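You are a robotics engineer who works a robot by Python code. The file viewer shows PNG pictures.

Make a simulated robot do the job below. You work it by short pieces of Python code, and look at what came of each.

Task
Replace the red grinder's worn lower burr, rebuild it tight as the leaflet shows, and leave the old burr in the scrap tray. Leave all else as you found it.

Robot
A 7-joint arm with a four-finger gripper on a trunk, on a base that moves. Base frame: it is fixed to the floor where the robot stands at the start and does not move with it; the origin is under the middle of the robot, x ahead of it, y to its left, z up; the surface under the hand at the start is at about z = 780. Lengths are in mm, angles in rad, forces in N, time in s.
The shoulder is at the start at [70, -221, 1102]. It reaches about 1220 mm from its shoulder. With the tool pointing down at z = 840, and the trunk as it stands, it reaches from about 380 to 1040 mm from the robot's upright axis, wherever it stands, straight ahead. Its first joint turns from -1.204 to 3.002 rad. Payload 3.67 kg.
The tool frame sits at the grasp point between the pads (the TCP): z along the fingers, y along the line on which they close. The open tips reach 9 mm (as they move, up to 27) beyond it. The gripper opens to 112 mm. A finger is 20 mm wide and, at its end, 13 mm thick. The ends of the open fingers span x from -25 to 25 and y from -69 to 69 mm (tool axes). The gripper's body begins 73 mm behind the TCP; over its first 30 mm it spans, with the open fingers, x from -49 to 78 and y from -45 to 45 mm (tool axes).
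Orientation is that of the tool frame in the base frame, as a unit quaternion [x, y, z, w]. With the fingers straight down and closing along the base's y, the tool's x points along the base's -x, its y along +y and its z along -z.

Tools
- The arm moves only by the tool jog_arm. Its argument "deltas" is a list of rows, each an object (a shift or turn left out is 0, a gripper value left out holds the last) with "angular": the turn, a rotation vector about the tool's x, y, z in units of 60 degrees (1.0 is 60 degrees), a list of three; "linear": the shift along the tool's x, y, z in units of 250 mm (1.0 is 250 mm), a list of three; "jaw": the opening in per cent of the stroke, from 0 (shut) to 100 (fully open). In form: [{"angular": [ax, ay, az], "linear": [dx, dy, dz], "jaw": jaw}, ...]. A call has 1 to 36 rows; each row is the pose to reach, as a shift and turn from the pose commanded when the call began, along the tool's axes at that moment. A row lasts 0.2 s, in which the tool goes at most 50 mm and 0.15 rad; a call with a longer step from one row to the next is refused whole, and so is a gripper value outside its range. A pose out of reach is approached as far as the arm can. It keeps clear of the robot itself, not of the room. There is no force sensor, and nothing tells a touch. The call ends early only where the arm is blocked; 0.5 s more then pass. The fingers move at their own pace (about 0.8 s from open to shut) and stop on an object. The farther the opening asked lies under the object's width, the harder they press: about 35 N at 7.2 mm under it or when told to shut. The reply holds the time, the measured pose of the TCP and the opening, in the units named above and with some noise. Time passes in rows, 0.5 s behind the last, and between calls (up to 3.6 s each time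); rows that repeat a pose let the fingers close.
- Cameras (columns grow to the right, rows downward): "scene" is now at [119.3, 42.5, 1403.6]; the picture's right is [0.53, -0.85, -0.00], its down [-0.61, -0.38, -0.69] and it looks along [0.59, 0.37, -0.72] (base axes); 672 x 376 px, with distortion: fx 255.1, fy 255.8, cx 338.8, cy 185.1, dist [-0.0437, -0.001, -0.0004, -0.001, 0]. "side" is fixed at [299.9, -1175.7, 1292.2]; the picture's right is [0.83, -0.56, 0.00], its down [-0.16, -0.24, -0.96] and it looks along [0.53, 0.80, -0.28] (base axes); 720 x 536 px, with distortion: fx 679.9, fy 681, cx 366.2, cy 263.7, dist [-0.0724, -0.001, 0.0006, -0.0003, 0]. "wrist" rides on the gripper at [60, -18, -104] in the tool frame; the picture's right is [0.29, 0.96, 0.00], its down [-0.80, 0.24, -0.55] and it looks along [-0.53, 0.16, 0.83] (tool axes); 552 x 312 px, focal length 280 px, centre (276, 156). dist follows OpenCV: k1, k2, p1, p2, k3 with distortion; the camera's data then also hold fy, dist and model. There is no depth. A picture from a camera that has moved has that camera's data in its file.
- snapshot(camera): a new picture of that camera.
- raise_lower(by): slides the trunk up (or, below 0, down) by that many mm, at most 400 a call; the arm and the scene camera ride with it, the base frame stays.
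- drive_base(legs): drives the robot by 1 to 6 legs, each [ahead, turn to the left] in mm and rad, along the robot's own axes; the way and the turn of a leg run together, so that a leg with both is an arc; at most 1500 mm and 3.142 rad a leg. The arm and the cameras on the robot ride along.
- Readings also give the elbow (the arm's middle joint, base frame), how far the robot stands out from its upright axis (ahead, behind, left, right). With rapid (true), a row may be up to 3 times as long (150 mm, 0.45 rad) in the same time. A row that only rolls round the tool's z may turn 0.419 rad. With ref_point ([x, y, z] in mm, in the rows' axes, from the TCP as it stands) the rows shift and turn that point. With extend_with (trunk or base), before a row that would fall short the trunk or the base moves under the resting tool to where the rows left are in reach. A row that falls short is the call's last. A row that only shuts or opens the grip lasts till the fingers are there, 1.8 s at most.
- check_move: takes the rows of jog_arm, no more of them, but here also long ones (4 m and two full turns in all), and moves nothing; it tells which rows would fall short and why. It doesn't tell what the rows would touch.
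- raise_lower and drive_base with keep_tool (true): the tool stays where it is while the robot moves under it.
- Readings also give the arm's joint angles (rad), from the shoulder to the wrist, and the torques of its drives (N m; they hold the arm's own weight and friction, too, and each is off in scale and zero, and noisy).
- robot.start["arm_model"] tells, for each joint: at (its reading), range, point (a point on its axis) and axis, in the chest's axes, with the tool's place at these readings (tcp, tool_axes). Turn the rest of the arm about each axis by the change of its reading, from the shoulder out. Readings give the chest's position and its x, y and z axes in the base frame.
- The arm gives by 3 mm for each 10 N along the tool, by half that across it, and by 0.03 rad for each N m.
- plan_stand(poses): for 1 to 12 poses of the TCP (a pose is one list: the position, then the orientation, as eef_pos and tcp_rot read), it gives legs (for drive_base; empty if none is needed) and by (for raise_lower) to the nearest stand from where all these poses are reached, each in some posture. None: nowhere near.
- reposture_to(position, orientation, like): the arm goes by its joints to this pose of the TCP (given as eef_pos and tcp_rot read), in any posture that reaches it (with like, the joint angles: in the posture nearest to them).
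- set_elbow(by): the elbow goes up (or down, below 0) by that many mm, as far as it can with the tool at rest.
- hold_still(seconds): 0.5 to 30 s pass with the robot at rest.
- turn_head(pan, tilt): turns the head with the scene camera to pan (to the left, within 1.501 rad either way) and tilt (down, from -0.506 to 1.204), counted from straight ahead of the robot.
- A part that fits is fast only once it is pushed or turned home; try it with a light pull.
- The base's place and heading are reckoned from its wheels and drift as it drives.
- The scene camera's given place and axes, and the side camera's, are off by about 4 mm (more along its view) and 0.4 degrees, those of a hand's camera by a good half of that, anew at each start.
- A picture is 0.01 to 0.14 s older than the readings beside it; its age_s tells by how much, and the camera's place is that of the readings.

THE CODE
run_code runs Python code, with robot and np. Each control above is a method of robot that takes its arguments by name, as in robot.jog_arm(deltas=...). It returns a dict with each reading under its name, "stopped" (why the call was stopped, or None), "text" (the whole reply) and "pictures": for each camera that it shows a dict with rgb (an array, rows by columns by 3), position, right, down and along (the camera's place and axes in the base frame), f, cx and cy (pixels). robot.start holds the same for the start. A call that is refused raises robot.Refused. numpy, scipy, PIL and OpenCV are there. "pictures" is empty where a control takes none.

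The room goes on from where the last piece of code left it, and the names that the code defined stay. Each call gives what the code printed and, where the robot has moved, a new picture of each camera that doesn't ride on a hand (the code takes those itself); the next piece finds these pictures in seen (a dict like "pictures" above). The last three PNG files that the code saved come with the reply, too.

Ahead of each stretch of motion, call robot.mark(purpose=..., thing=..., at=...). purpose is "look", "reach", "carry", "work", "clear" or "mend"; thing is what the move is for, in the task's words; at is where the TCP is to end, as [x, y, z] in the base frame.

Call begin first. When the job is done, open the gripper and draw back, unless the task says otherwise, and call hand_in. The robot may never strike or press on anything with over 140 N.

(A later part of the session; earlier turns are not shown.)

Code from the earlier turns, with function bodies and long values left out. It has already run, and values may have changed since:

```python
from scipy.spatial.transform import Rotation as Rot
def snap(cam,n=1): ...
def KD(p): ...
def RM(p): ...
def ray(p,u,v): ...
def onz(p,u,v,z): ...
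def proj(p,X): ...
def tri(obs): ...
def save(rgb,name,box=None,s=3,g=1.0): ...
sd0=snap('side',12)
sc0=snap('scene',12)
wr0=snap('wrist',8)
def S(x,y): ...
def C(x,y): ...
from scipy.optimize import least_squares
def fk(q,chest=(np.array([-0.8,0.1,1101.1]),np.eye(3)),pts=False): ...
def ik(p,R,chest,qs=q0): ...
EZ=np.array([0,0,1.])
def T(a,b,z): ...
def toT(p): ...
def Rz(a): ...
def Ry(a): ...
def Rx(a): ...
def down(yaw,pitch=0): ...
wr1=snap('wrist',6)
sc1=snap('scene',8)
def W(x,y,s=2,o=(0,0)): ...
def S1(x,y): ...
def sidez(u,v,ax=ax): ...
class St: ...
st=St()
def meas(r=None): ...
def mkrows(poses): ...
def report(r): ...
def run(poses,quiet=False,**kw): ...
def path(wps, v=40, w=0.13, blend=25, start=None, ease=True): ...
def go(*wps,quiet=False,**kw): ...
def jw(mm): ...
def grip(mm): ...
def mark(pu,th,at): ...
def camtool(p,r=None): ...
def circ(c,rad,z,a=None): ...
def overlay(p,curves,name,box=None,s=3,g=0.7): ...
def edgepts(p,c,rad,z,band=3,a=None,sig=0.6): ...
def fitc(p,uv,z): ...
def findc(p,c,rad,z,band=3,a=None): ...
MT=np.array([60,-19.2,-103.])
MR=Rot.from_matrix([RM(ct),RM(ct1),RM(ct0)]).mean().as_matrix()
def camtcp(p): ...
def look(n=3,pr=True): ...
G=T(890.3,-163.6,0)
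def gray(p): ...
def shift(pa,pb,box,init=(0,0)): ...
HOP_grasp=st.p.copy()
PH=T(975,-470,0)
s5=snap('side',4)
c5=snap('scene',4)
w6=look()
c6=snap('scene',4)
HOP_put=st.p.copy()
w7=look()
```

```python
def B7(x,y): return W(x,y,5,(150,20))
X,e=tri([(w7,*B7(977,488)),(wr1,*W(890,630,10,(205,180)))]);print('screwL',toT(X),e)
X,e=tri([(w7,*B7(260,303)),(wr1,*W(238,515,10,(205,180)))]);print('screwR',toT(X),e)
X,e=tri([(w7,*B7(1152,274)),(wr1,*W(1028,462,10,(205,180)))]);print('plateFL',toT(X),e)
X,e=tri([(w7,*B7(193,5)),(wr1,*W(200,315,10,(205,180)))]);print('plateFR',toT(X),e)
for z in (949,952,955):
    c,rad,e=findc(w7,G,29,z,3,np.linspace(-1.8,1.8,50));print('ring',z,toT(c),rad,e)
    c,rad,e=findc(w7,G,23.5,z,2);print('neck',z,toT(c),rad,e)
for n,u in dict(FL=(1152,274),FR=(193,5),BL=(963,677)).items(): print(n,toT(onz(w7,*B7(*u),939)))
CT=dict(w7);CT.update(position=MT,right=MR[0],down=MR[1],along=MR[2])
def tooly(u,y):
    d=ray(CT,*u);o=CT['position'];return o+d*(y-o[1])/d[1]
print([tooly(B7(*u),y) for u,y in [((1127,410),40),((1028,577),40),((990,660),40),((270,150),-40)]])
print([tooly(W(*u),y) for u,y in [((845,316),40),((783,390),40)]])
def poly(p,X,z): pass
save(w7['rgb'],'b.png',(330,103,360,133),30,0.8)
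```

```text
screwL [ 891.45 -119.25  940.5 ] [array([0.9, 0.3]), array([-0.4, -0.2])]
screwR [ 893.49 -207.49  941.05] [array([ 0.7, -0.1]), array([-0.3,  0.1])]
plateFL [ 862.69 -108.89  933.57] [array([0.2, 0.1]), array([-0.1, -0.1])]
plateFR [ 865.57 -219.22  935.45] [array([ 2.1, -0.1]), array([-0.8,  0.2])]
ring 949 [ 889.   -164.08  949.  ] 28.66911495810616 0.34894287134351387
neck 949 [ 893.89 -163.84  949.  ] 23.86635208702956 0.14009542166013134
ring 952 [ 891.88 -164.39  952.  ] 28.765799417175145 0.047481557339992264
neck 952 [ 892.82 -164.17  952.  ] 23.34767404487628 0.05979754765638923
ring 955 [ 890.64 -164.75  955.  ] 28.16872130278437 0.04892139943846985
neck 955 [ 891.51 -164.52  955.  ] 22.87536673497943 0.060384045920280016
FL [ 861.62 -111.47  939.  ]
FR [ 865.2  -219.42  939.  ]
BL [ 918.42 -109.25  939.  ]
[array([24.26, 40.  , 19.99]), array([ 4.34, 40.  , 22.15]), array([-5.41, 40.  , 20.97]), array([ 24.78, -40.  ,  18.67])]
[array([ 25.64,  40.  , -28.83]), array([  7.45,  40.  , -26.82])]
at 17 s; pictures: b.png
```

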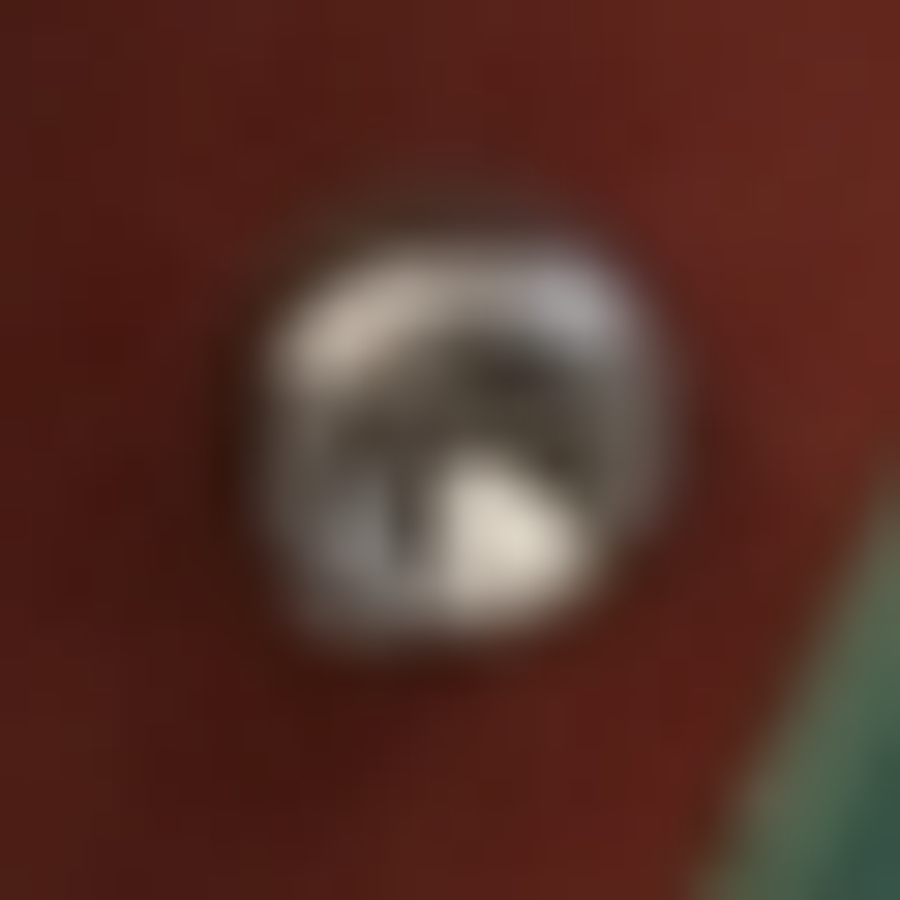

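```python
G=T(892.3,-164.0,0)
off=T(0.6,1.0,0)
mark('reach','black ring',G+EZ*967.5)
go((G-off+EZ*967.5,None,jw(72),14))
grip(50)
w8=look(); s8=snap('side',4)
RING_grasp=st.p.copy()
mark('work','black ring',G+EZ*975)
go((st.p+EZ*7,None,None,4))
w9=look(); s9=snap('side',4)
for n,b in dict(grip=(232,130,278,180),ring=(246,229,268,237),plate=(230,231,246,240),body=(217,252,250,300)).items(): print(n,shift(s8,s9,b)*2.1)
save(np.concatenate([w8['rgb'],w9['rgb']],0),'b.png',None,1.8,0.7)
```

```text
t 18.1 T [ 892.14 -163.13  967.2 ] err [ 0.44  1.87 -0.3 ] rot [-2.  0. -2.] w 72.0 q [2.389, 0.038, 0.187, 1.503, -0.199, -0.908, 0.227] tq [37.76, 2.25, 3.64, -15.9, 0.19, -0.09, 0.01] 
t 18.8 T [ 891.65 -164.34  969.6 ] err [-0.05  0.66  2.1 ] rot [ 2. -2.  0.] w 56.8 q [2.391, 0.04, 0.187, 1.503, -0.197, -0.908, 0.227] tq [34.41, 1.28, 2.27, -13.98, -0.09, -0.1, 0.04] 
cam-tcp [ 891.97 -163.25  967.8 ] vs cmd [0.27 1.75 0.3 ] rot [-1.1 -0.4 -2. ]
t 19.7 T [ 890.94 -162.96  972.8 ] err [-0.76  2.04 -1.7 ] rot [ 2. -2.  0.] w 56.8 q [2.396, 0.04, 0.188, 1.501, -0.197, -0.915, 0.225] tq [38.47, 2.76, 4.08, -16.09, 0.13, -0.11, -0.06] 
cam-tcp [ 892.21 -162.73  972.99] vs cmd [ 0.51  2.27 -1.51] rot [ 2.1 -2.6  1.7]
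grip [ 0.23 -4.32]
ring [ 0.12 -4.48]
plate [ 0.04 -0.2 ]
body [-0. -0.]
at 20 s; pictures: scene, side, b.png
```

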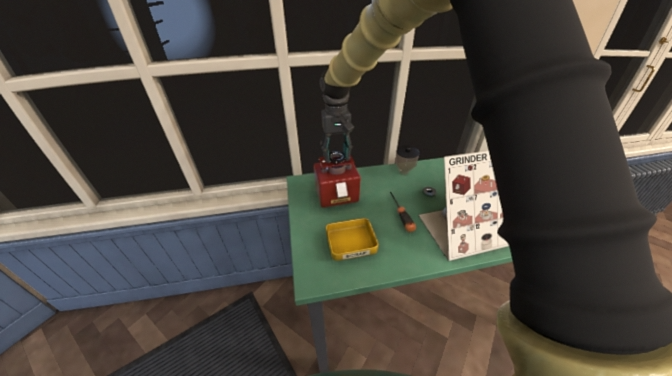

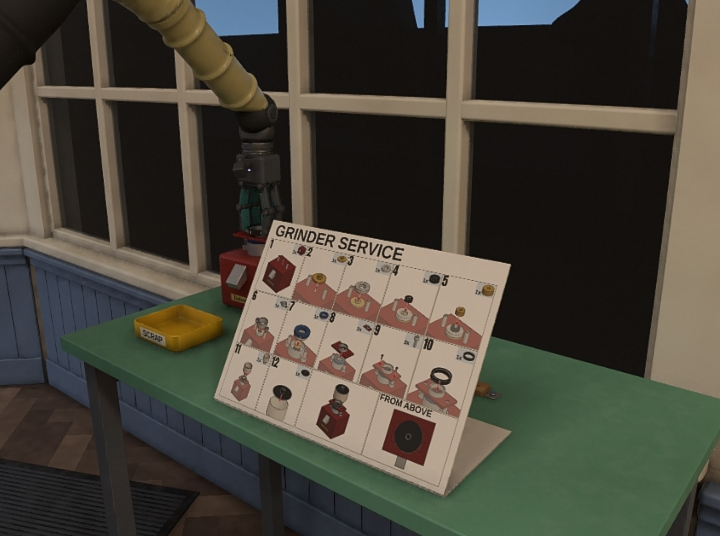

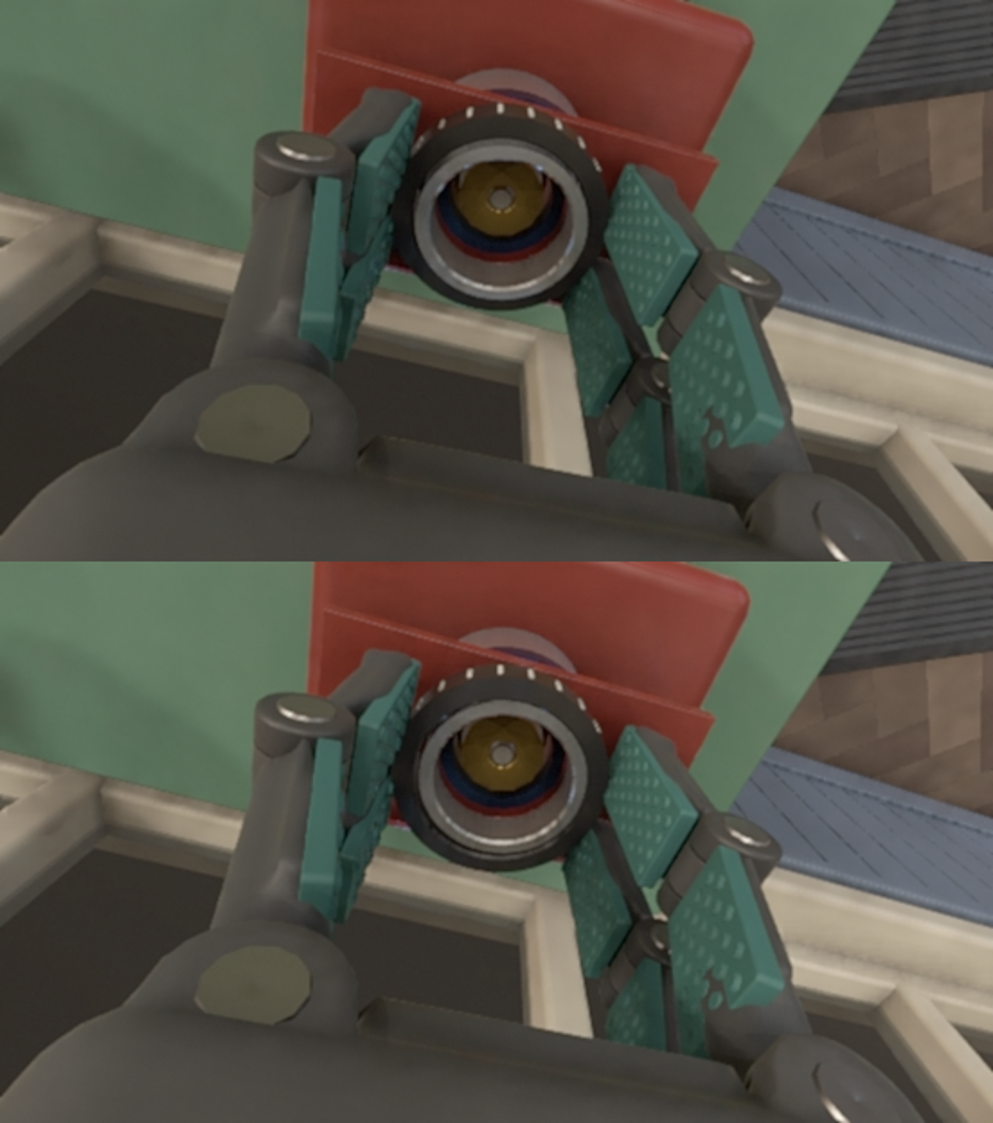

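```python
PR=T(965,-345,0)
mark('carry','black ring',PR+EZ*811)
p=st.p.copy()
go((p+EZ*20,None,None,12),(p+EZ*32,None,None,25),(T(940,-320,985),None,None),(PR+EZ*880,None,None),(PR+EZ*820,None,None,25),(PR+EZ*809.5,None,None,7))
w10=look()
save(w10['rgb'],'b.png',None,1.8,0.7)
save(wr0['rgb'],'a.png',(255,105,320,220),10,0.7)
```

```text
t 22.9 T [ 966.53 -344.76  809.4 ] err [ 1.53  0.24 -0.1 ] rot [ 2. -0.  0.] w 56.8 q [2.08, 0.229, 0.115, 1.239, -0.281, -0.859, 0.035] tq [42.63, -5.85, 4.75, -14.21, 0.1, 0.02, -0.02] 
cam-tcp [ 964.33 -345.03  809.26] vs cmd [-0.67 -0.03 -0.24] rot [-0.7 -1.2 -0.7]
at 23 s; pictures: scene, side, b.png, a.png
```

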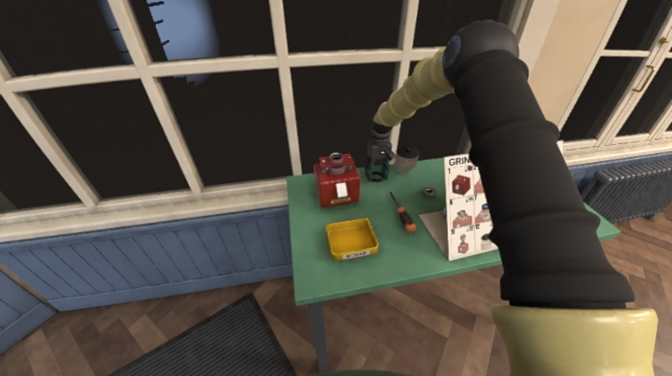

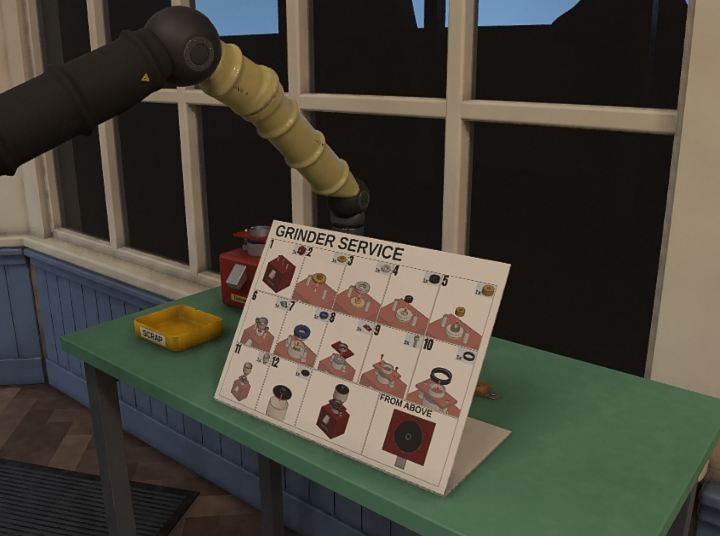

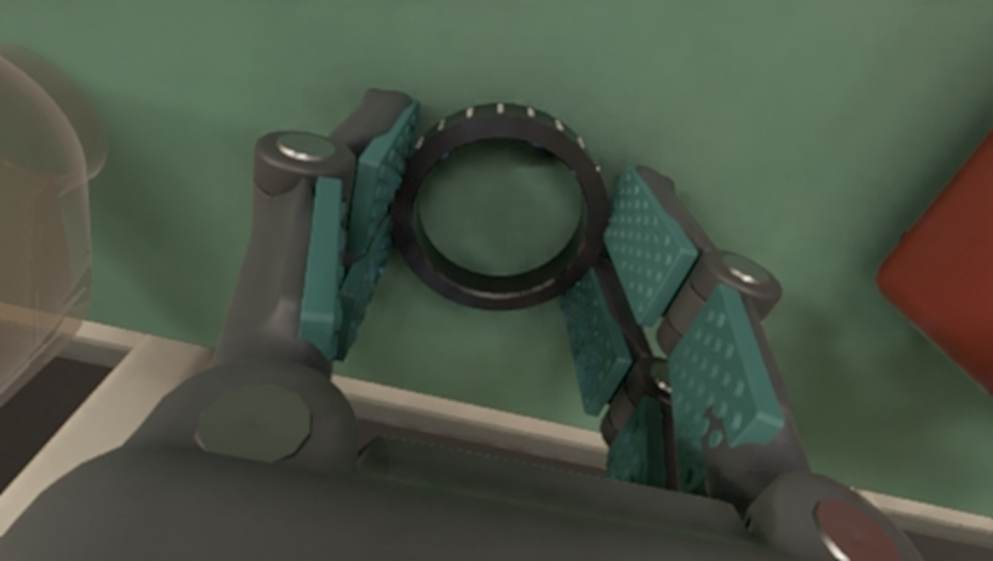

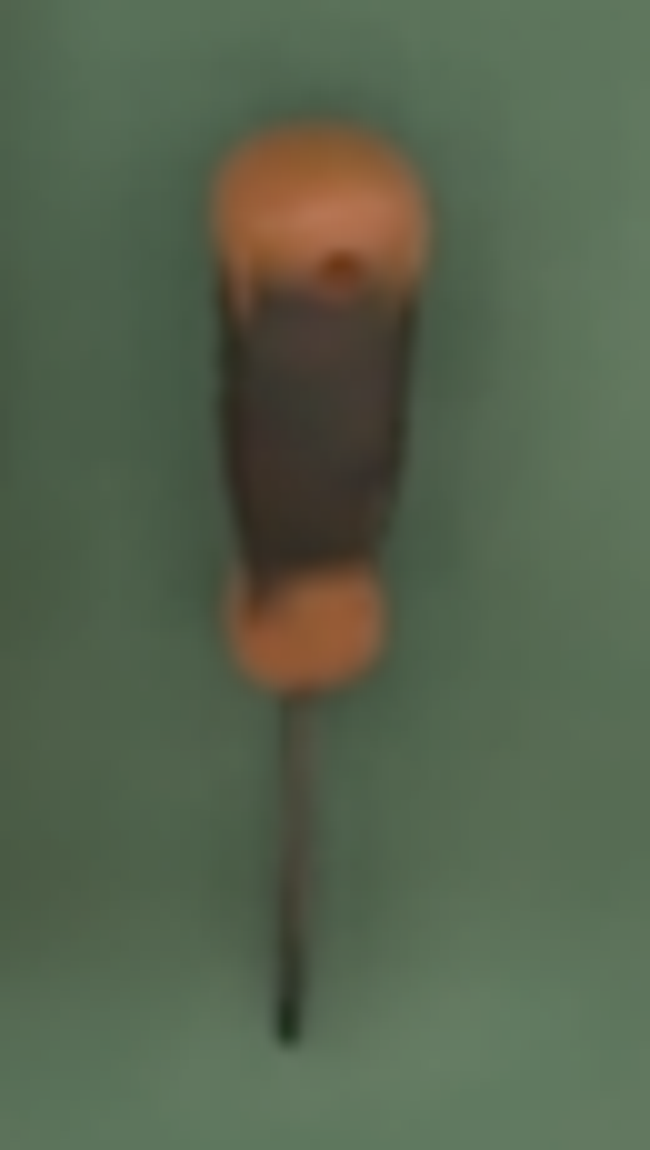

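```python
def D0(x,y): return W(x,y,10,(255,105))
def S6(x,y): return W(x,y,9,(360,120))
X,e=tri([(wr0,*D0(288,1045)),(c6,*S6(272,650)),(sc0,*W(128,197,10,(480,160)))]);print('tip',toT(X),e)
X,e=tri([(wr0,*D0(306,630)),(c6,*S6(370,808)),(sc0,*W(188,408,10,(480,160)))]);print('collar',toT(X),e)
X,e=tri([(wr0,*D0(322,215)),(c6,*S6(456,968)),(sc0,*W(236,607,10,(480,160)))]);print('butt',toT(X),e)
for n,u in dict(tip=(288,1045),sh0=(300,692),cL=(226,625),cR=(386,625),bL=(212,215),bR=(432,215),end=(322,120),mL=(220,430),mR=(408,430)).items(): print(n,toT(onz(wr0,*D0(*u),795)))
# ring in the tool frame
def toolpic(p):
    q=dict(p);q.update(position=st.p+st.R@MT,right=st.R@MR[0],down=st.R@MR[1],along=st.R@MR[2]);return q
for nm,w_ in (('w10',w10),):
  q=toolpic(w_)
  for dz in (15,18,21):
    c,rad,e=findc(q,st.p,29,st.p[2]-dz,3,np.linspace(-1.0,1.0,40));print(dz,toT(c-st.p),rad,e)
```

```text
tip [ 862.45 -366.3   784.45] [array([0.3, 1.3]), array([-0.2,  0.1]), array([0.3, 0.7])]
collar [ 751.64 -362.82  797.13] [array([0.5, 1.7]), array([-0.1,  0.5]), array([0.5, 0.4])]
butt [ 668.02 -360.46  800.92] [array([0.6, 1.2]), array([-0. ,  0.1]), array([0.4, 0.5])]
tip [ 848.51 -367.1   795.  ]
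sh0 [ 763.1  -364.74  795.  ]
cL [ 748.31 -377.56  795.  ]
cR [ 748.8  -349.83  795.  ]
bL [ 668.62 -378.57  795.  ]
bR [ 669.23 -343.89  795.  ]
end [ 652.49 -361.29  795.  ]
mL [ 708.52 -377.96  795.  ]
mR [ 709.07 -346.84  795.  ]
15 [ -2.46  -0.87 -15.  ] 28.59964933091927 0.04762745324030071
18 [ -1.01  -0.4  -18.  ] 29.333230293024286 0.051345177954576826
21 [  0.54   0.07 -21.  ] 29.99033824351027 0.043437990761987066
at 23 s; pictures: none, as the robot has not moved
```

```python
print(st.r['text'])
print('leaf corner',toT(onz(wr0,*W(481,68),780)),'foot',toT(onz(wr0,*W(506,305),781)))
X,e=tri([(wr0,*W(481,68)),(sc1,*S1(997,802)),(sd0,214,399)]);print(toT(X),e)
def chk(poses):
    r=robot.check_move(deltas=mkrows(poses));print(r['text']);return r
def Rsd(yaw,th): return down(yaw,np.pi/2-th)@Rz(np.pi)
for sgn in (1,-1):
    wps=[(PR+EZ*880,None,None),(T(850,-320,930),down(0,0.2)@Rz(sgn*1.3),None),(T(720,-330,900),down(0,0.8)@Rz(sgn*2.7),None),(T(688,-360,850),Rsd(-0.03,0.26),None),(T(688,-360,815),None,None)]
    ps=path(wps,w=0.14);print(len(ps));chk(ps)
for a in (2.0,2.6,2.9,-3.0,-3.4):
    print(a,robot.check_move(deltas=[dict(linear=[0,0,-0.3]),dict(linear=[0,0,-0.3],angular=[0,0,a/(np.pi/3)])])['text'])
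```

```text
time_s: 22.9
eef_pos: [1025.6, -34.5, 809.4]
tcp_rot: [-0.154, 0.988, 0.001, 0.0]
gripper_width: 56.8
joint angles: [2.08, 0.229, 0.115, 1.239, -0.281, -0.859, 0.035]
joint torques: [42.63, -5.85, 4.75, -14.21, 0.1, 0.02, -0.02]
elbow: [658.5, -153.6, 1317.2]
joints allow a turn about the tool's z of: [3.665, -3.491]
trunk travel left (down, up): [-550.0, 290.0]
robot x, y, heading: [48.1, 7.0, 0.306]
stands out: [973.0, 280.0, 300.0, 408.0]
chest position: [50.1, 6.4, 1101.7]
chest axes: [[0.9548, 0.2973, 0.0001], [-0.2973, 0.9548, 0.0005], [0.0001, -0.0005, 1.0]]
head pan, tilt: [-0.201, 0.682]
leaf corner [ 534.83 -424.66  780.  ] foot [ 725.66 -419.78  781.  ]
[ 534.08 -423.92  787.17] [array([-0.1,  0.4]), array([0.1, 1.4]), array([ 1.5, -1.7])]
29
every row is in reach
29
every row is in reach
2.0 every row is in reach
2.6 every row is in reach
2.9 every row is in reach
-3.0 every row is in reach
-3.4 every row is in reach
at 23 s; pictures: scene, side
```

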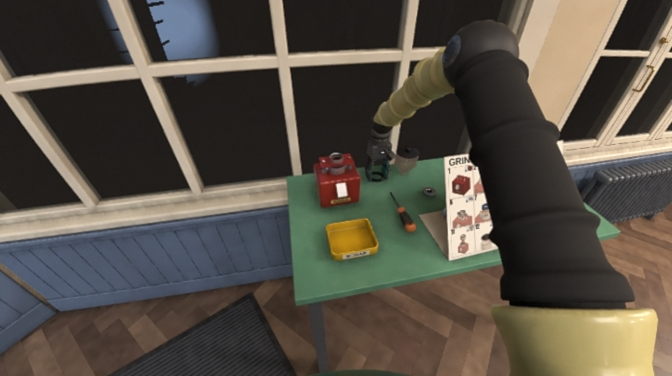

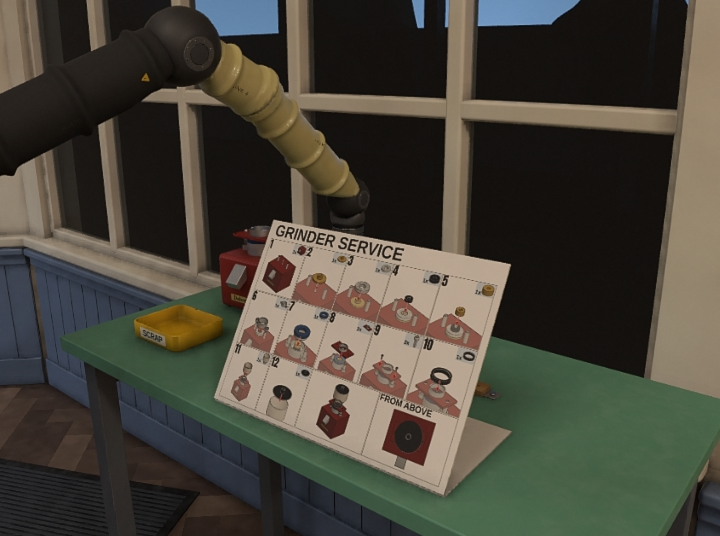

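```python
def chest(r=None):
    r=r or st.r;return np.array(r['chest position']),np.array(r['chest axes']).T
CH=(np.array([50.,6.6,1101.5]),Rz(0.302))
def boxpts(x,y,z,s=15):
    g=[np.linspace(a,b,max(2,int((b-a)/s)+1)) for a,b in (x,y,z)];return np.array(np.meshgrid(*g)).reshape(3,-1).T
def handpts(w):
    h=w/2
    return np.r_[boxpts((-49,50),(-45,45),(-150,-73)),boxpts((50,85),(-42,5),(-135,-85)),boxpts((-25,25),(-h-13,h+13),(-22,27 if w<75 else 20)),boxpts((-30,30),(-h-21,h+21),(-45,-22)),boxpts((-36,36),(-36,36),(-200,-150))]
def dbox(P,lo,hi):
    d=np.maximum(np.array(lo)-P,P-np.array(hi));return np.linalg.norm(np.maximum(d,0),axis=1)+np.minimum(d.max(1),0)
def dleaf(P):
    a=np.array([534,780.]);b=np.array([680,1046.]);Q=P[:,[0,2]];t=np.clip((Q-a)@(b-a)/((b-a)@(b-a)),0,1)
    return np.hypot(np.linalg.norm(Q-a-t[:,None]*(b-a),axis=1),np.maximum(P[:,1]+418,0))
OBS=dict(table=((514,-1200,700),(1045,20,780)),body=((800,-237,780),(964,-91,900)),top=((862,-220,900),(922,-108,952)),hopper=((929,-516,780),(1021,-424,902)),tray=((605,-238,780),(735,-98,815)))
def clear(poses,q=None,extra=None,pr=True):
    q=np.array(st.r['joint angles']) if q is None else q;out={};qs=[]
    for p,R,j in poses:
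        q,e=ik(p,R,CH,q);qs.append(q);J=fk(q,CH,True)
        H=handpts(j*1.12)
        if extra is not None: H=np.r_[H,extra]
        H=np.array([toT(x) for x in p+H@R.T]);A=np.array([toT(J[3]+(J[5]-J[3])*t) for t in np.linspace(0,1,20)])
        for n,f in [('leaf',dleaf)]+[(k,lambda P,v=v:dbox(P,*v)) for k,v in OBS.items()]:
            out[n]=min(out.get(n,999),round(min(f(H).min(),f(A).min()-55)))
        out['ikerr']=max(out.get('ikerr',0),round(e,1))
    if pr: print(out,'q end',q)
    return np.array(qs)
def jpath(qs,jaws,n):
    from scipy.interpolate import CubicSpline
    qs=np.array(qs);d=np.r_[0,np.cumsum(np.linalg.norm(np.diff(qs,axis=0)*[3,3,1,2,1,1,1],axis=1))];d/=d[-1]
    cs=CubicSpline(d,qs,bc_type='natural');s=np.linspace(0,1,400);Ps=[fk(cs(x),CH) for x in s]
    c=np.r_[0,np.cumsum([max(np.linalg.norm(a[0]-b[0])/42,Rot.from_matrix(a[1].T@b[1]).magnitude()/0.138) for a,b in zip(Ps[:-1],Ps[1:])])]
    n=int(np.ceil(c[-1]));ss=np.interp(np.arange(1,n+1)/n*c[-1],c,s)
    return [(*fk(cs(x),CH),np.interp(x,d,jaws)) for x in ss]
qn=np.array(st.r['joint angles']);print('model check',toT(fk(qn,CH)[0]),toT(meas()[0]))
SDyaw=-0.03;THS=0.262
qa,_=ik(PR+EZ*885,st.R,CH,qn)
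qe,e=ik(T(680,-352,868),Rsd(SDyaw,THS),CH,np.array([2.2,.45,-.05,2.3,-.35,1.3,2.8]));print(qe,e)
qm=(qa+qe)/2;print(toT(fk(qm,CH)[0]))
qm,_=ik(fk(qm,CH)[0]+T(0,40,20),fk(qm,CH)[1],CH,qm)
for qq in ([qa,qe],[qa,qm,qe]):
    ps=jpath(qq,np.linspace(jw(70),jw(52),len(qq)),0);print(len(ps));clear(ps)
    print([toT(x[0]).round().tolist() for x in ps[::4]])
```

```text
model check [ 964.29 -344.4   808.94] [ 966.53 -344.76  809.4 ]
[ 2.32  0.51 -0.09  2.46 -0.32  1.41  2.81] 0.00017502165157979612
[ 878.15 -361.73  779.69]
25
{'leaf': -45, 'table': -40, 'body': 46, 'top': 72, 'hopper': -4, 'tray': 50, 'ikerr': 0} q end [ 1.93  1.33  0.68  2.46 -0.28  1.12  1.9 ]
[[962.0, -349.0, 869.0], [943.0, -360.0, 817.0], [910.0, -363.0, 788.0], [866.0, -361.0, 780.0], [812.0, -357.0, 792.0], [750.0, -353.0, 822.0], [680.0, -352.0, 868.0]]
25
{'leaf': -13, 'table': -33, 'body': 7, 'top': 40, 'hopper': 24, 'tray': 47, 'ikerr': 0} q end [ 1.97  1.32  0.63  2.46 -0.28  1.13  1.91]
[[963.0, -341.0, 871.0], [943.0, -326.0, 829.0], [911.0, -320.0, 806.0], [866.0, -323.0, 799.0], [812.0, -333.0, 808.0], [749.0, -343.0, 831.0], [680.0, -352.0, 868.0]]
at 23 s; pictures: none, as the robot has not moved
```

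```python
def ikpos(p,q):
    q=np.array(q,float)
    def f(x):
        qq=q.copy();qq[[0,1,3]]=x;return fk(qq,CH)[0]-p
    q[[0,1,3]]=least_squares(f,q[[0,1,3]]).x;return q
def clearq(qq,jaws,extra=None):
    from scipy.interpolate import CubicSpline
    qs=np.array(qq);d=np.r_[0,np.cumsum(np.linalg.norm(np.diff(qs,axis=0)*[3,3,1,2,1,1,1],axis=1))];d/=d[-1]
    cs=CubicSpline(d,qs,bc_type='natural');out={}
    for x in np.linspace(0,1,40):
        q=cs(x);p,R=fk(q,CH);J=fk(q,CH,True);H=handpts(np.interp(x,d,jaws)*1.12)
        if extra is not None: H=np.r_[H,extra]
        H=np.array([toT(x) for x in p+H@R.T]);A=np.array([toT(J[3]+(J[5]-J[3])*t) for t in np.linspace(0,1,20)])
        for n,f in [('leaf',dleaf)]+[(k,lambda P,v=v:dbox(P,*v)) for k,v in OBS.items()]:
            out[n]=min(out.get(n,999),round(min(f(H).min(),f(A).min()-55)))
    print(out)
qa,_=ik(PR+EZ*895,st.R,CH,qn)
qe,e=ik(T(700,-340,895),Rsd(SDyaw,0.70),CH,np.array([2.4,.35,0.05,2.3,-.3,0.9,2.8]));print(qe,e)
qm=ikpos(T(850,-325,935),(qa+qe)/2);print(qm)
qq=[qa,qm,qe];jj=[jw(70),jw(60),jw(54)]
ps=jpath(qq,jj,0);print(len(ps));clearq(qq,jj);print([toT(x[0]).round().tolist() for x in ps[::3]])
pre=[(st.p,st.R,jw(64))]+[(PR+EZ*z,st.R,jw(70)) for z in (818,845,875)]
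chk(pre+ps)
```

```text
[ 2.58  0.32 -0.11  2.4  -0.08  0.71  2.89] 0.00046619082040411623
[ 2.54  0.29 -0.    1.92 -0.18 -0.12  1.46]
24
{'leaf': 15, 'table': 75, 'body': 42, 'top': 56, 'hopper': 27, 'tray': 75}
[[958.0, -343.0, 903.0], [933.0, -338.0, 923.0], [903.0, -332.0, 936.0], [871.0, -327.0, 938.0], [838.0, -325.0, 932.0], [804.0, -325.0, 920.0], [768.0, -329.0, 907.0], [728.0, -335.0, 898.0]]
every row is in reach
at 23 s; pictures: scene, side
```

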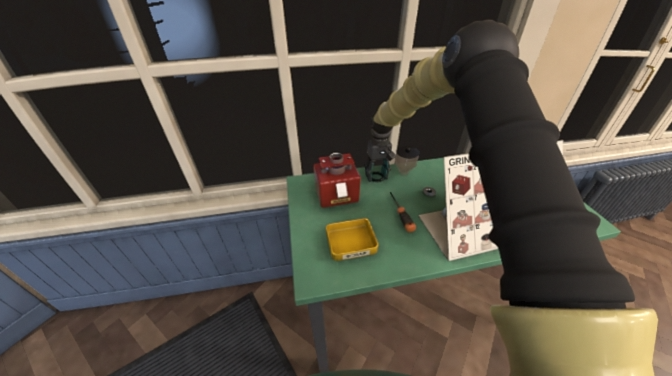

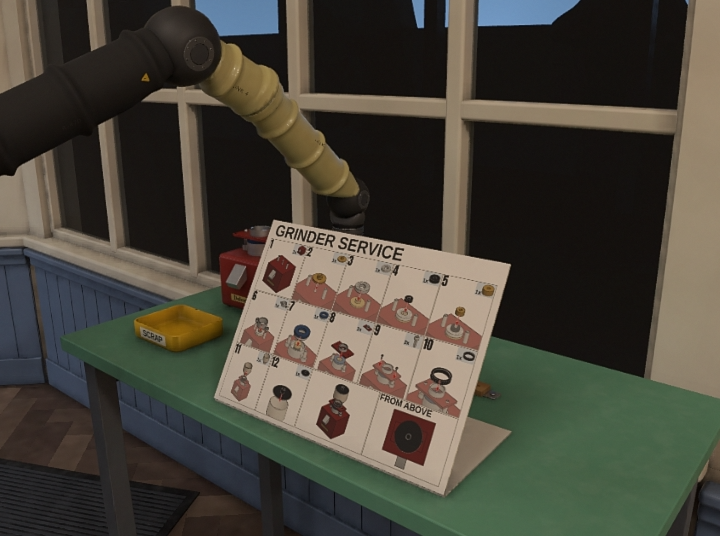

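```python
qe,e=ik(T(700,-322,897),Rsd(SDyaw,0.70),CH,np.array([2.4,.35,0.05,2.3,-.3,0.9,2.8]))
qm=ikpos(T(850,-308,945),(qa+qe)/2)
qq=[qa,qm,qe];ps=jpath(qq,jj,0);clearq(qq,jj)
RING_put=st.p.copy()
mark('clear','black ring',PR+EZ*875)
run([(st.p,st.R,jw(66))],quiet=True)
mark('reach','screwdriver',T(688,-360,815))
run([(PR+EZ*z,st.R,jw(70)) for z in (818,845,875)]+ps)
print(st.r['elbow'],toT(np.array(st.r['elbow'])))
w11=look(5)
save(w11['rgb'],'b.png',None,2,0.7)
```

```text
{'leaf': 33, 'table': 79, 'body': 23, 'top': 48, 'hopper': 27, 'tray': 62}
t 29.4 T [ 698.85 -321.76  895.4 ] err [-1.15  0.24 -1.6 ] rot [3. 1. 1.] w 54.8 q [2.463, 0.986, 0.34, 2.416, 0.471, 0.901, 1.864] tq [21.37, -23.94, 17.43, -1.73, -1.16, 0.17, -0.03] 
[513.6, -527.8, 1312.2] [ 328.77 -658.99 1312.2 ]
cam-tcp [ 699.37 -322.42  895.08] vs cmd [-0.63 -0.42 -1.92] rot [ 5.2 -0.6  6. ]
at 29 s; pictures: scene, side, b.png
```

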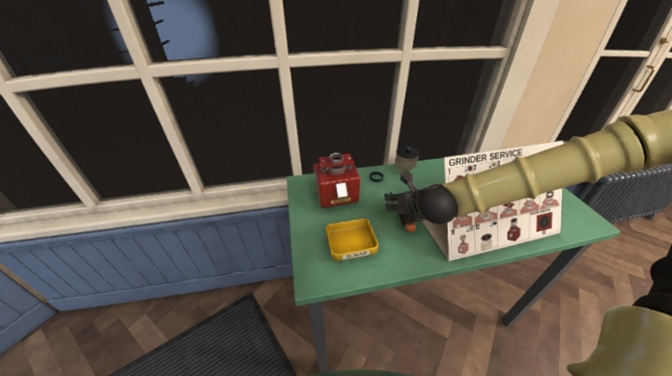

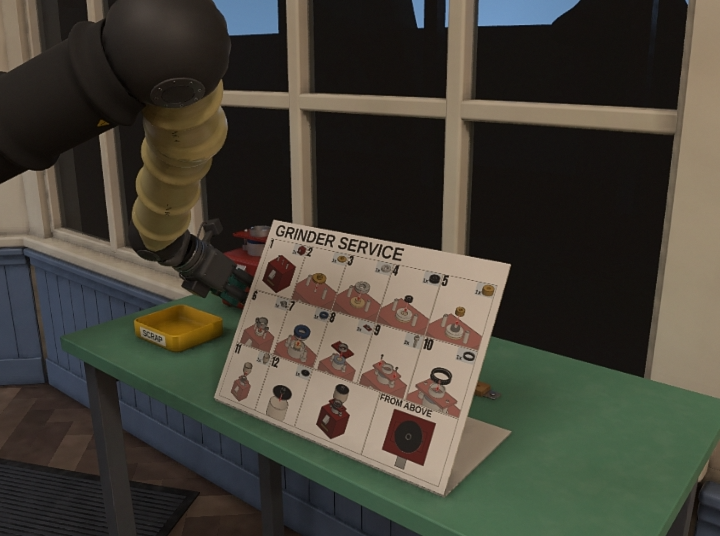

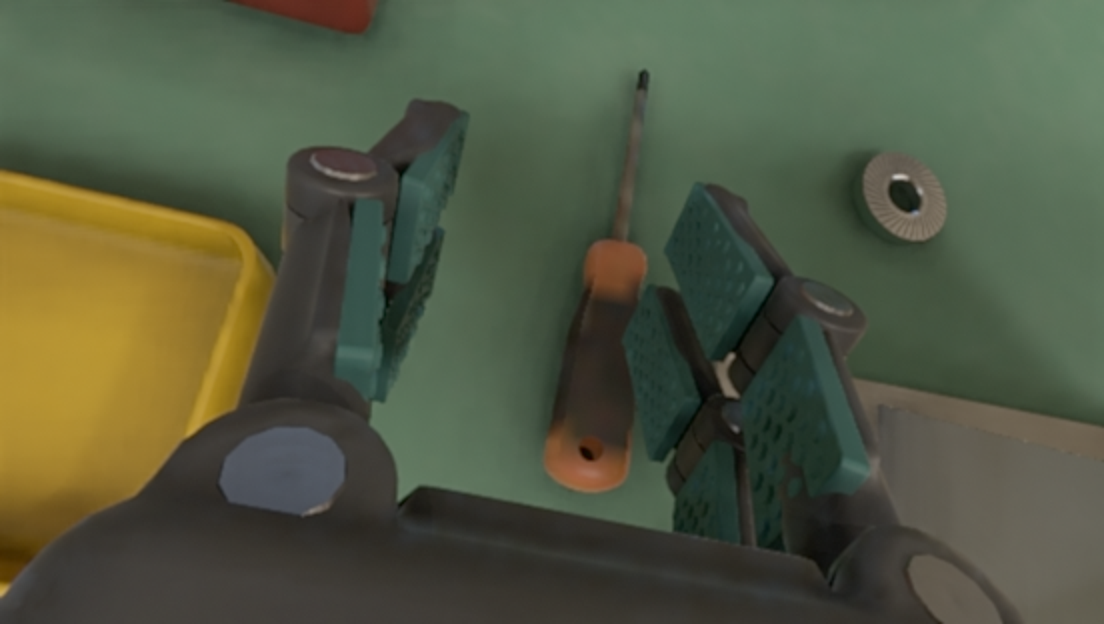

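```python
save(w11['rgb'],'a.png',(255,20,355,260),5,0.7)
save(w11['rgb'],'b.png',(415,60,490,135),12,0.7)
X,e=tri([(wr0,*D0(288,1045)),(w11,*W(644,70)),(c6,*S6(272,650))]);print('tip',toT(X),e)
X,e=tri([(wr0,*D0(341,266)),(w11,*W(589,451))]);print('hole',toT(X),e)
X,e=tri([(wr0,*D0(306,630)),(w11,*W(616,265))]);print('collar',toT(X),e)
for z in (795,798):
  for n,u in dict(tip=(644,70),sh0=(621,238),cL=(585,262),cR=(647,270),bL=(544,455),bR=(630,465),end=(585,492),mL=(560,370)).items(): print(n,toT(onz(w11,*W(*u),z)))
X,e=tri([(w11,*W(905,196)),(c6,*S6(626,640)),(sc0,*W(594,325,10,(480,160)))]);print('burr',toT(X),e)
for z in (788,790,792):
    c,rad,e=findc(w11,onz(w11,*W(905,196),z),24,z,3);print(toT(c),rad,e)
```

```text
tip [ 861.77 -366.55  784.32] [array([0.2, 1. ]), array([0.3, 1.3]), array([-0. ,  0.3])]
hole [ 673.46 -359.16  804.46] [array([-0.4,  0.3]), array([-1. ,  0.4])]
collar [ 754.07 -363.87  789.62] [array([-0.2,  0.3]), array([-0.5,  0.4])]
tip [ 853.42 -363.    795.  ]
sh0 [ 764.98 -363.29  795.  ]
cL [ 750.19 -349.31  795.  ]
cR [ 753.35 -376.65  795.  ]
bL [ 670.11 -345.39  795.  ]
bR [ 672.17 -379.47  795.  ]
end [ 659.51 -363.16  795.  ]
mL [ 703.09 -346.2   795.  ]
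tip [ 850.68 -362.15  798.  ]
sh0 [ 763.5  -362.43  798.  ]
cL [ 748.91 -348.65  798.  ]
cR [ 752.03 -375.61  798.  ]
bL [ 669.96 -344.79  798.  ]
bR [ 671.99 -378.39  798.  ]
end [ 659.51 -362.31  798.  ]
mL [ 702.48 -345.59  798.  ]
burr [ 826.16 -506.97  795.86] [array([ 0.8, -0.3]), array([-0.5,  0. ]), array([0.4, 0.2])]
[ 832.13 -513.69  788.  ] 25.28628901376043 0.10499671063533533
[ 830.56 -511.77  790.  ] 25.055552627514473 0.11490605162090795
[ 828.99 -509.84  792.  ] 24.823853722040628 0.1055076408375566
at 29 s; pictures: a.png, b.png
```

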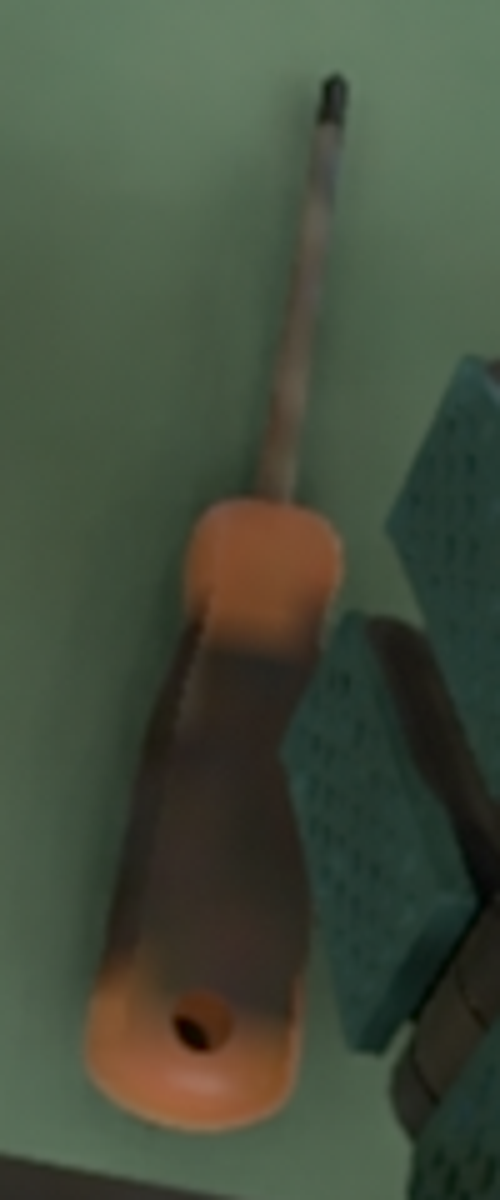

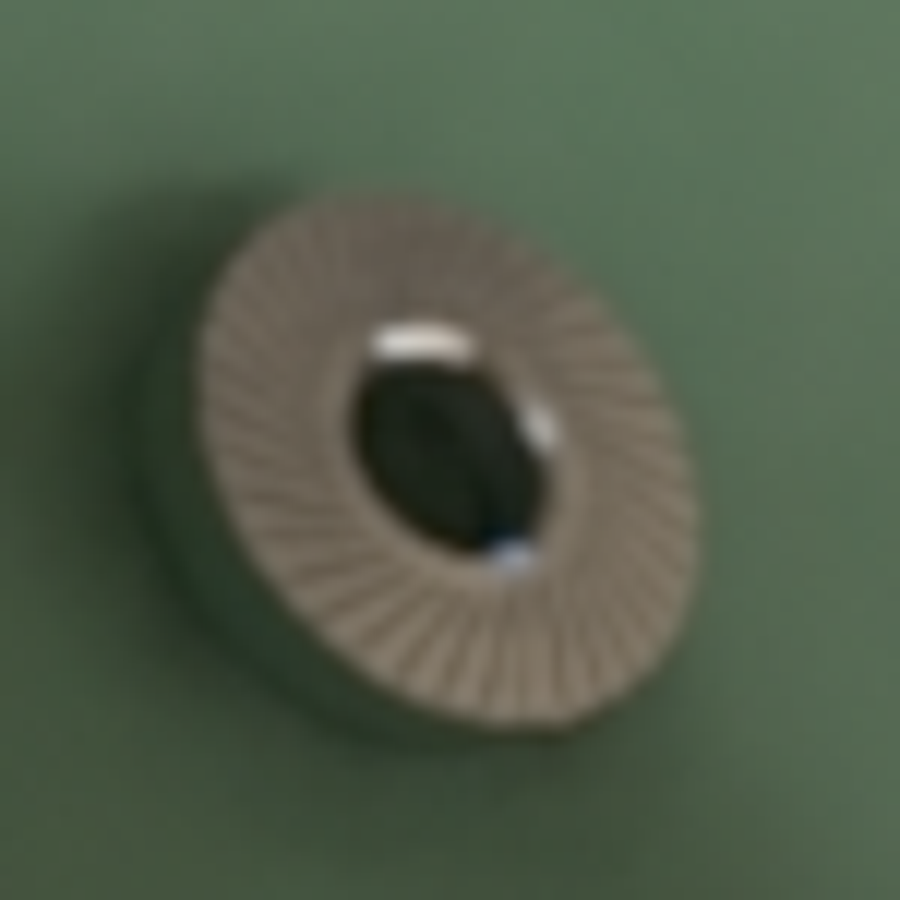

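```python
SDyaw=-0.018;THS=0.245
SDp=T(688,-362.3,813.5);SDR=Rsd(SDyaw,THS)
ps=path([(T(690,-358,862),Rsd(SDyaw,THS+0.06),jw(54)),(SDp+EZ*25,SDR,None,20),(SDp+EZ*0.5,None,None,12)],w=0.12)
clear(ps);chk(ps)
mark('reach','screwdriver',SDp)
run(ps)
w12=look(5);s12=snap('side',4)
save(w12['rgb'],'b.png',None,2,0.7)
save(s12['rgb'],'a.png',(100,240,280,400),6,0.7)
```

```text
{'leaf': 12, 'table': 3, 'body': 81, 'top': 142, 'hopper': 203, 'tray': 64, 'ikerr': 0} q end [ 2.03  1.17  0.39  2.37 -0.45  1.18  2.16]
every row is in reach
t 31.5 T [ 689.45 -363.38  814.1 ] err [ 1.45 -1.08  0.1 ] rot [-1.  3. -2.] w 54.8 q [2.019, 1.168, 0.398, 2.372, -0.443, 1.185, 2.159] tq [19.6, -16.3, 17.02, 4.25, -1.47, 0.78, 0.05] 
cam-tcp [ 688.69 -361.95  814.03] vs cmd [0.69 0.35 0.03] rot [-1.7  3.7 -1.7]
at 31 s; pictures: scene, side, b.png, a.png
```

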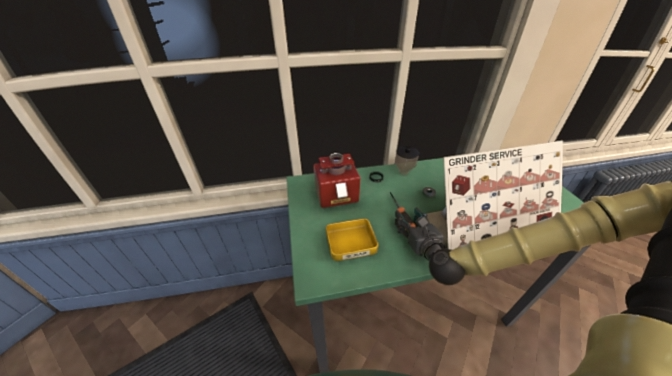

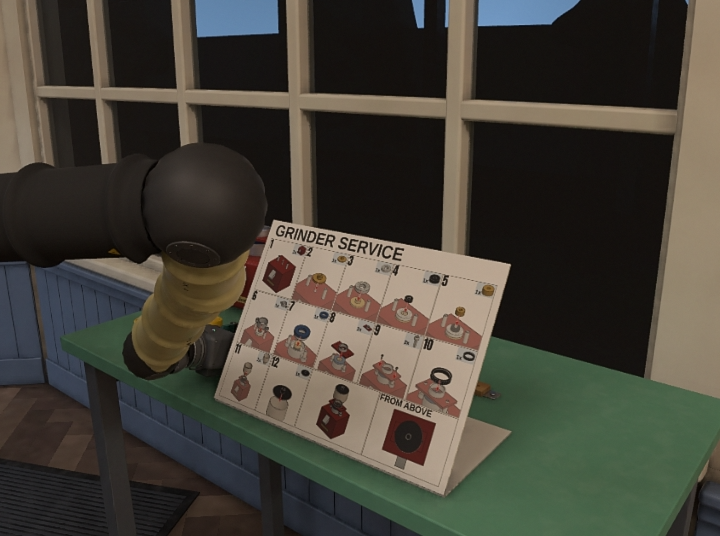

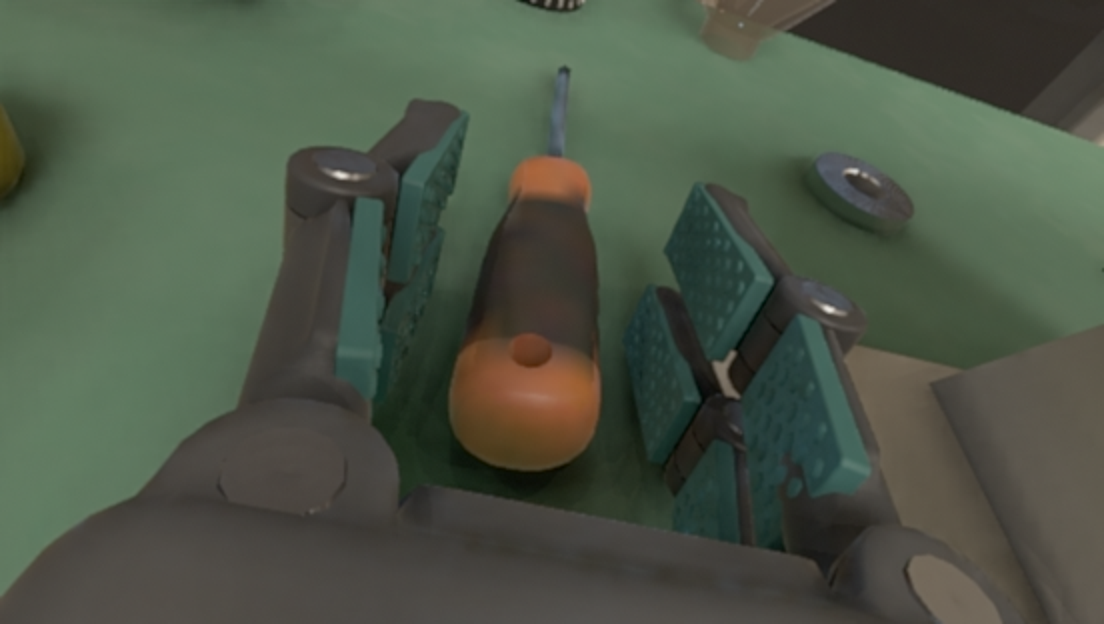

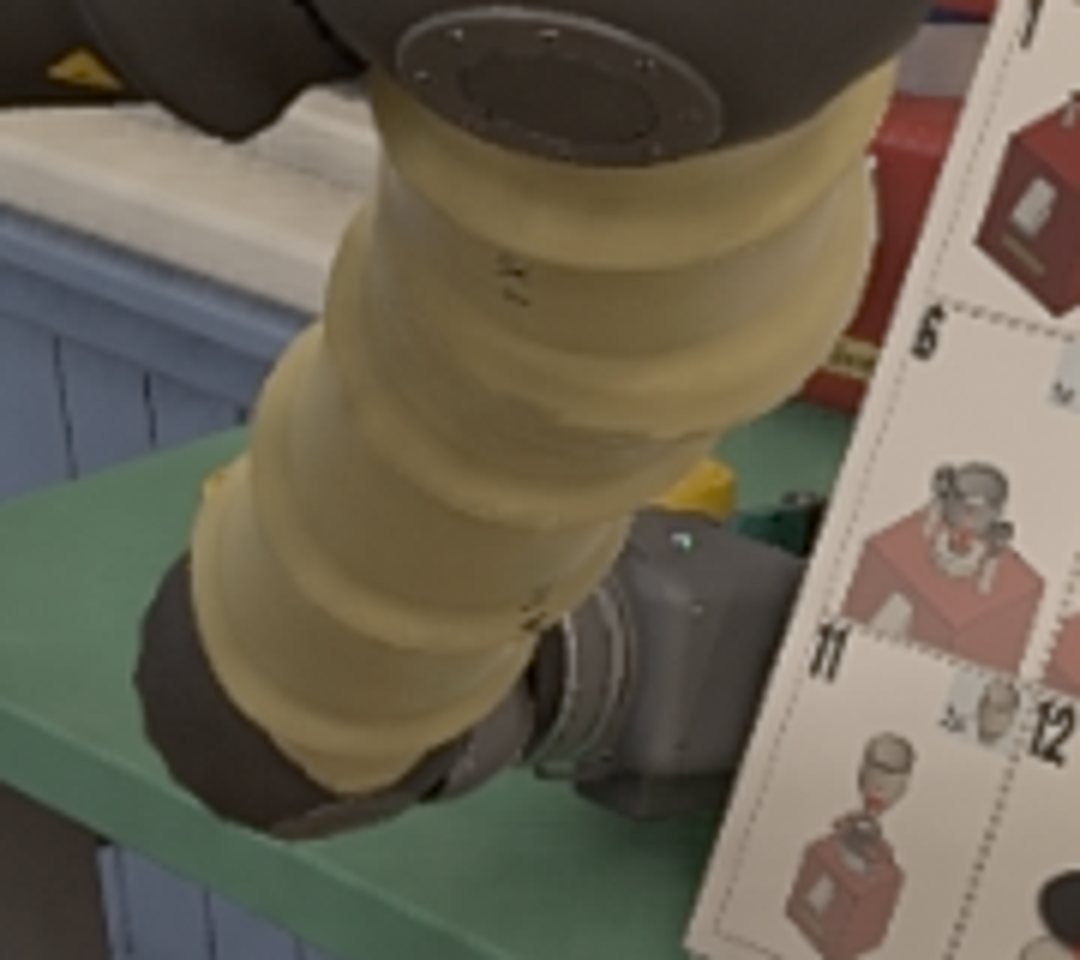

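```python
for n,a,b in [('tip',(644,70),(565,66)),('hole',(588,449),(531,350)),('burr',(905,196),(863,183))]:
    X,e=tri([(w11,*W(*a)),(w12,*W(*b))]);print(n,toT(X),e,st.R.T@(X-st.p))
X,e=tri([(w11,*W(587,457)),(w12,*W(525,402))]);print('bulge',toT(X),e,st.R.T@(X-st.p))
X,e=tri([(w11,*W(616,264)),(w12,*W(551,186))]);print('collar',toT(X),e,st.R.T@(X-st.p))
run([(st.p,st.R,jw(42)),(st.p,st.R,jw(34))],quiet=True)
grip(22)
w13=look(5)
save(w13['rgb'],'b.png',None,2,0.7)
```

```text
tip [ 861.52 -365.58  786.13] [array([0.1, 0. ]), array([-0.1,  0. ])] [ 15.06   0.16 175.13]
hole [ 674.12 -357.92  810.44] [array([0.3, 0. ]), array([-0.6,  0. ])] [ -6.84  -4.13 -12.68]
burr [ 829.93 -510.65  790.26] [array([-0.6, -0.2]), array([0.7, 0. ])] [ 12.03 145.77 146.02]
bulge [ 672.15 -361.52  794.99] [array([-0.6, -0. ]), array([ 1.1, -0.1])] [-22.29  -0.49 -10.78]
collar [ 752.16 -362.3   796.05] [array([-0.1,  0. ]), array([0.2, 0. ])] [-1.85 -1.16 66.59]
t 32.8 T [ 689.26 -363.63  813.9 ] err [ 1.26 -1.33 -0.1 ] rot [-1.  5. -5.] w 33.6 q [2.018, 1.169, 0.4, 2.372, -0.443, 1.185, 2.159] tq [18.71, -16.01, 16.08, 5.23, -1.57, 0.36, 0.03] 
cam-tcp [ 688.48 -362.29  813.83] vs cmd [ 0.48  0.01 -0.17] rot [-0.8  3.5 -2.4]
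at 33 s; pictures: scene, side, b.png
```

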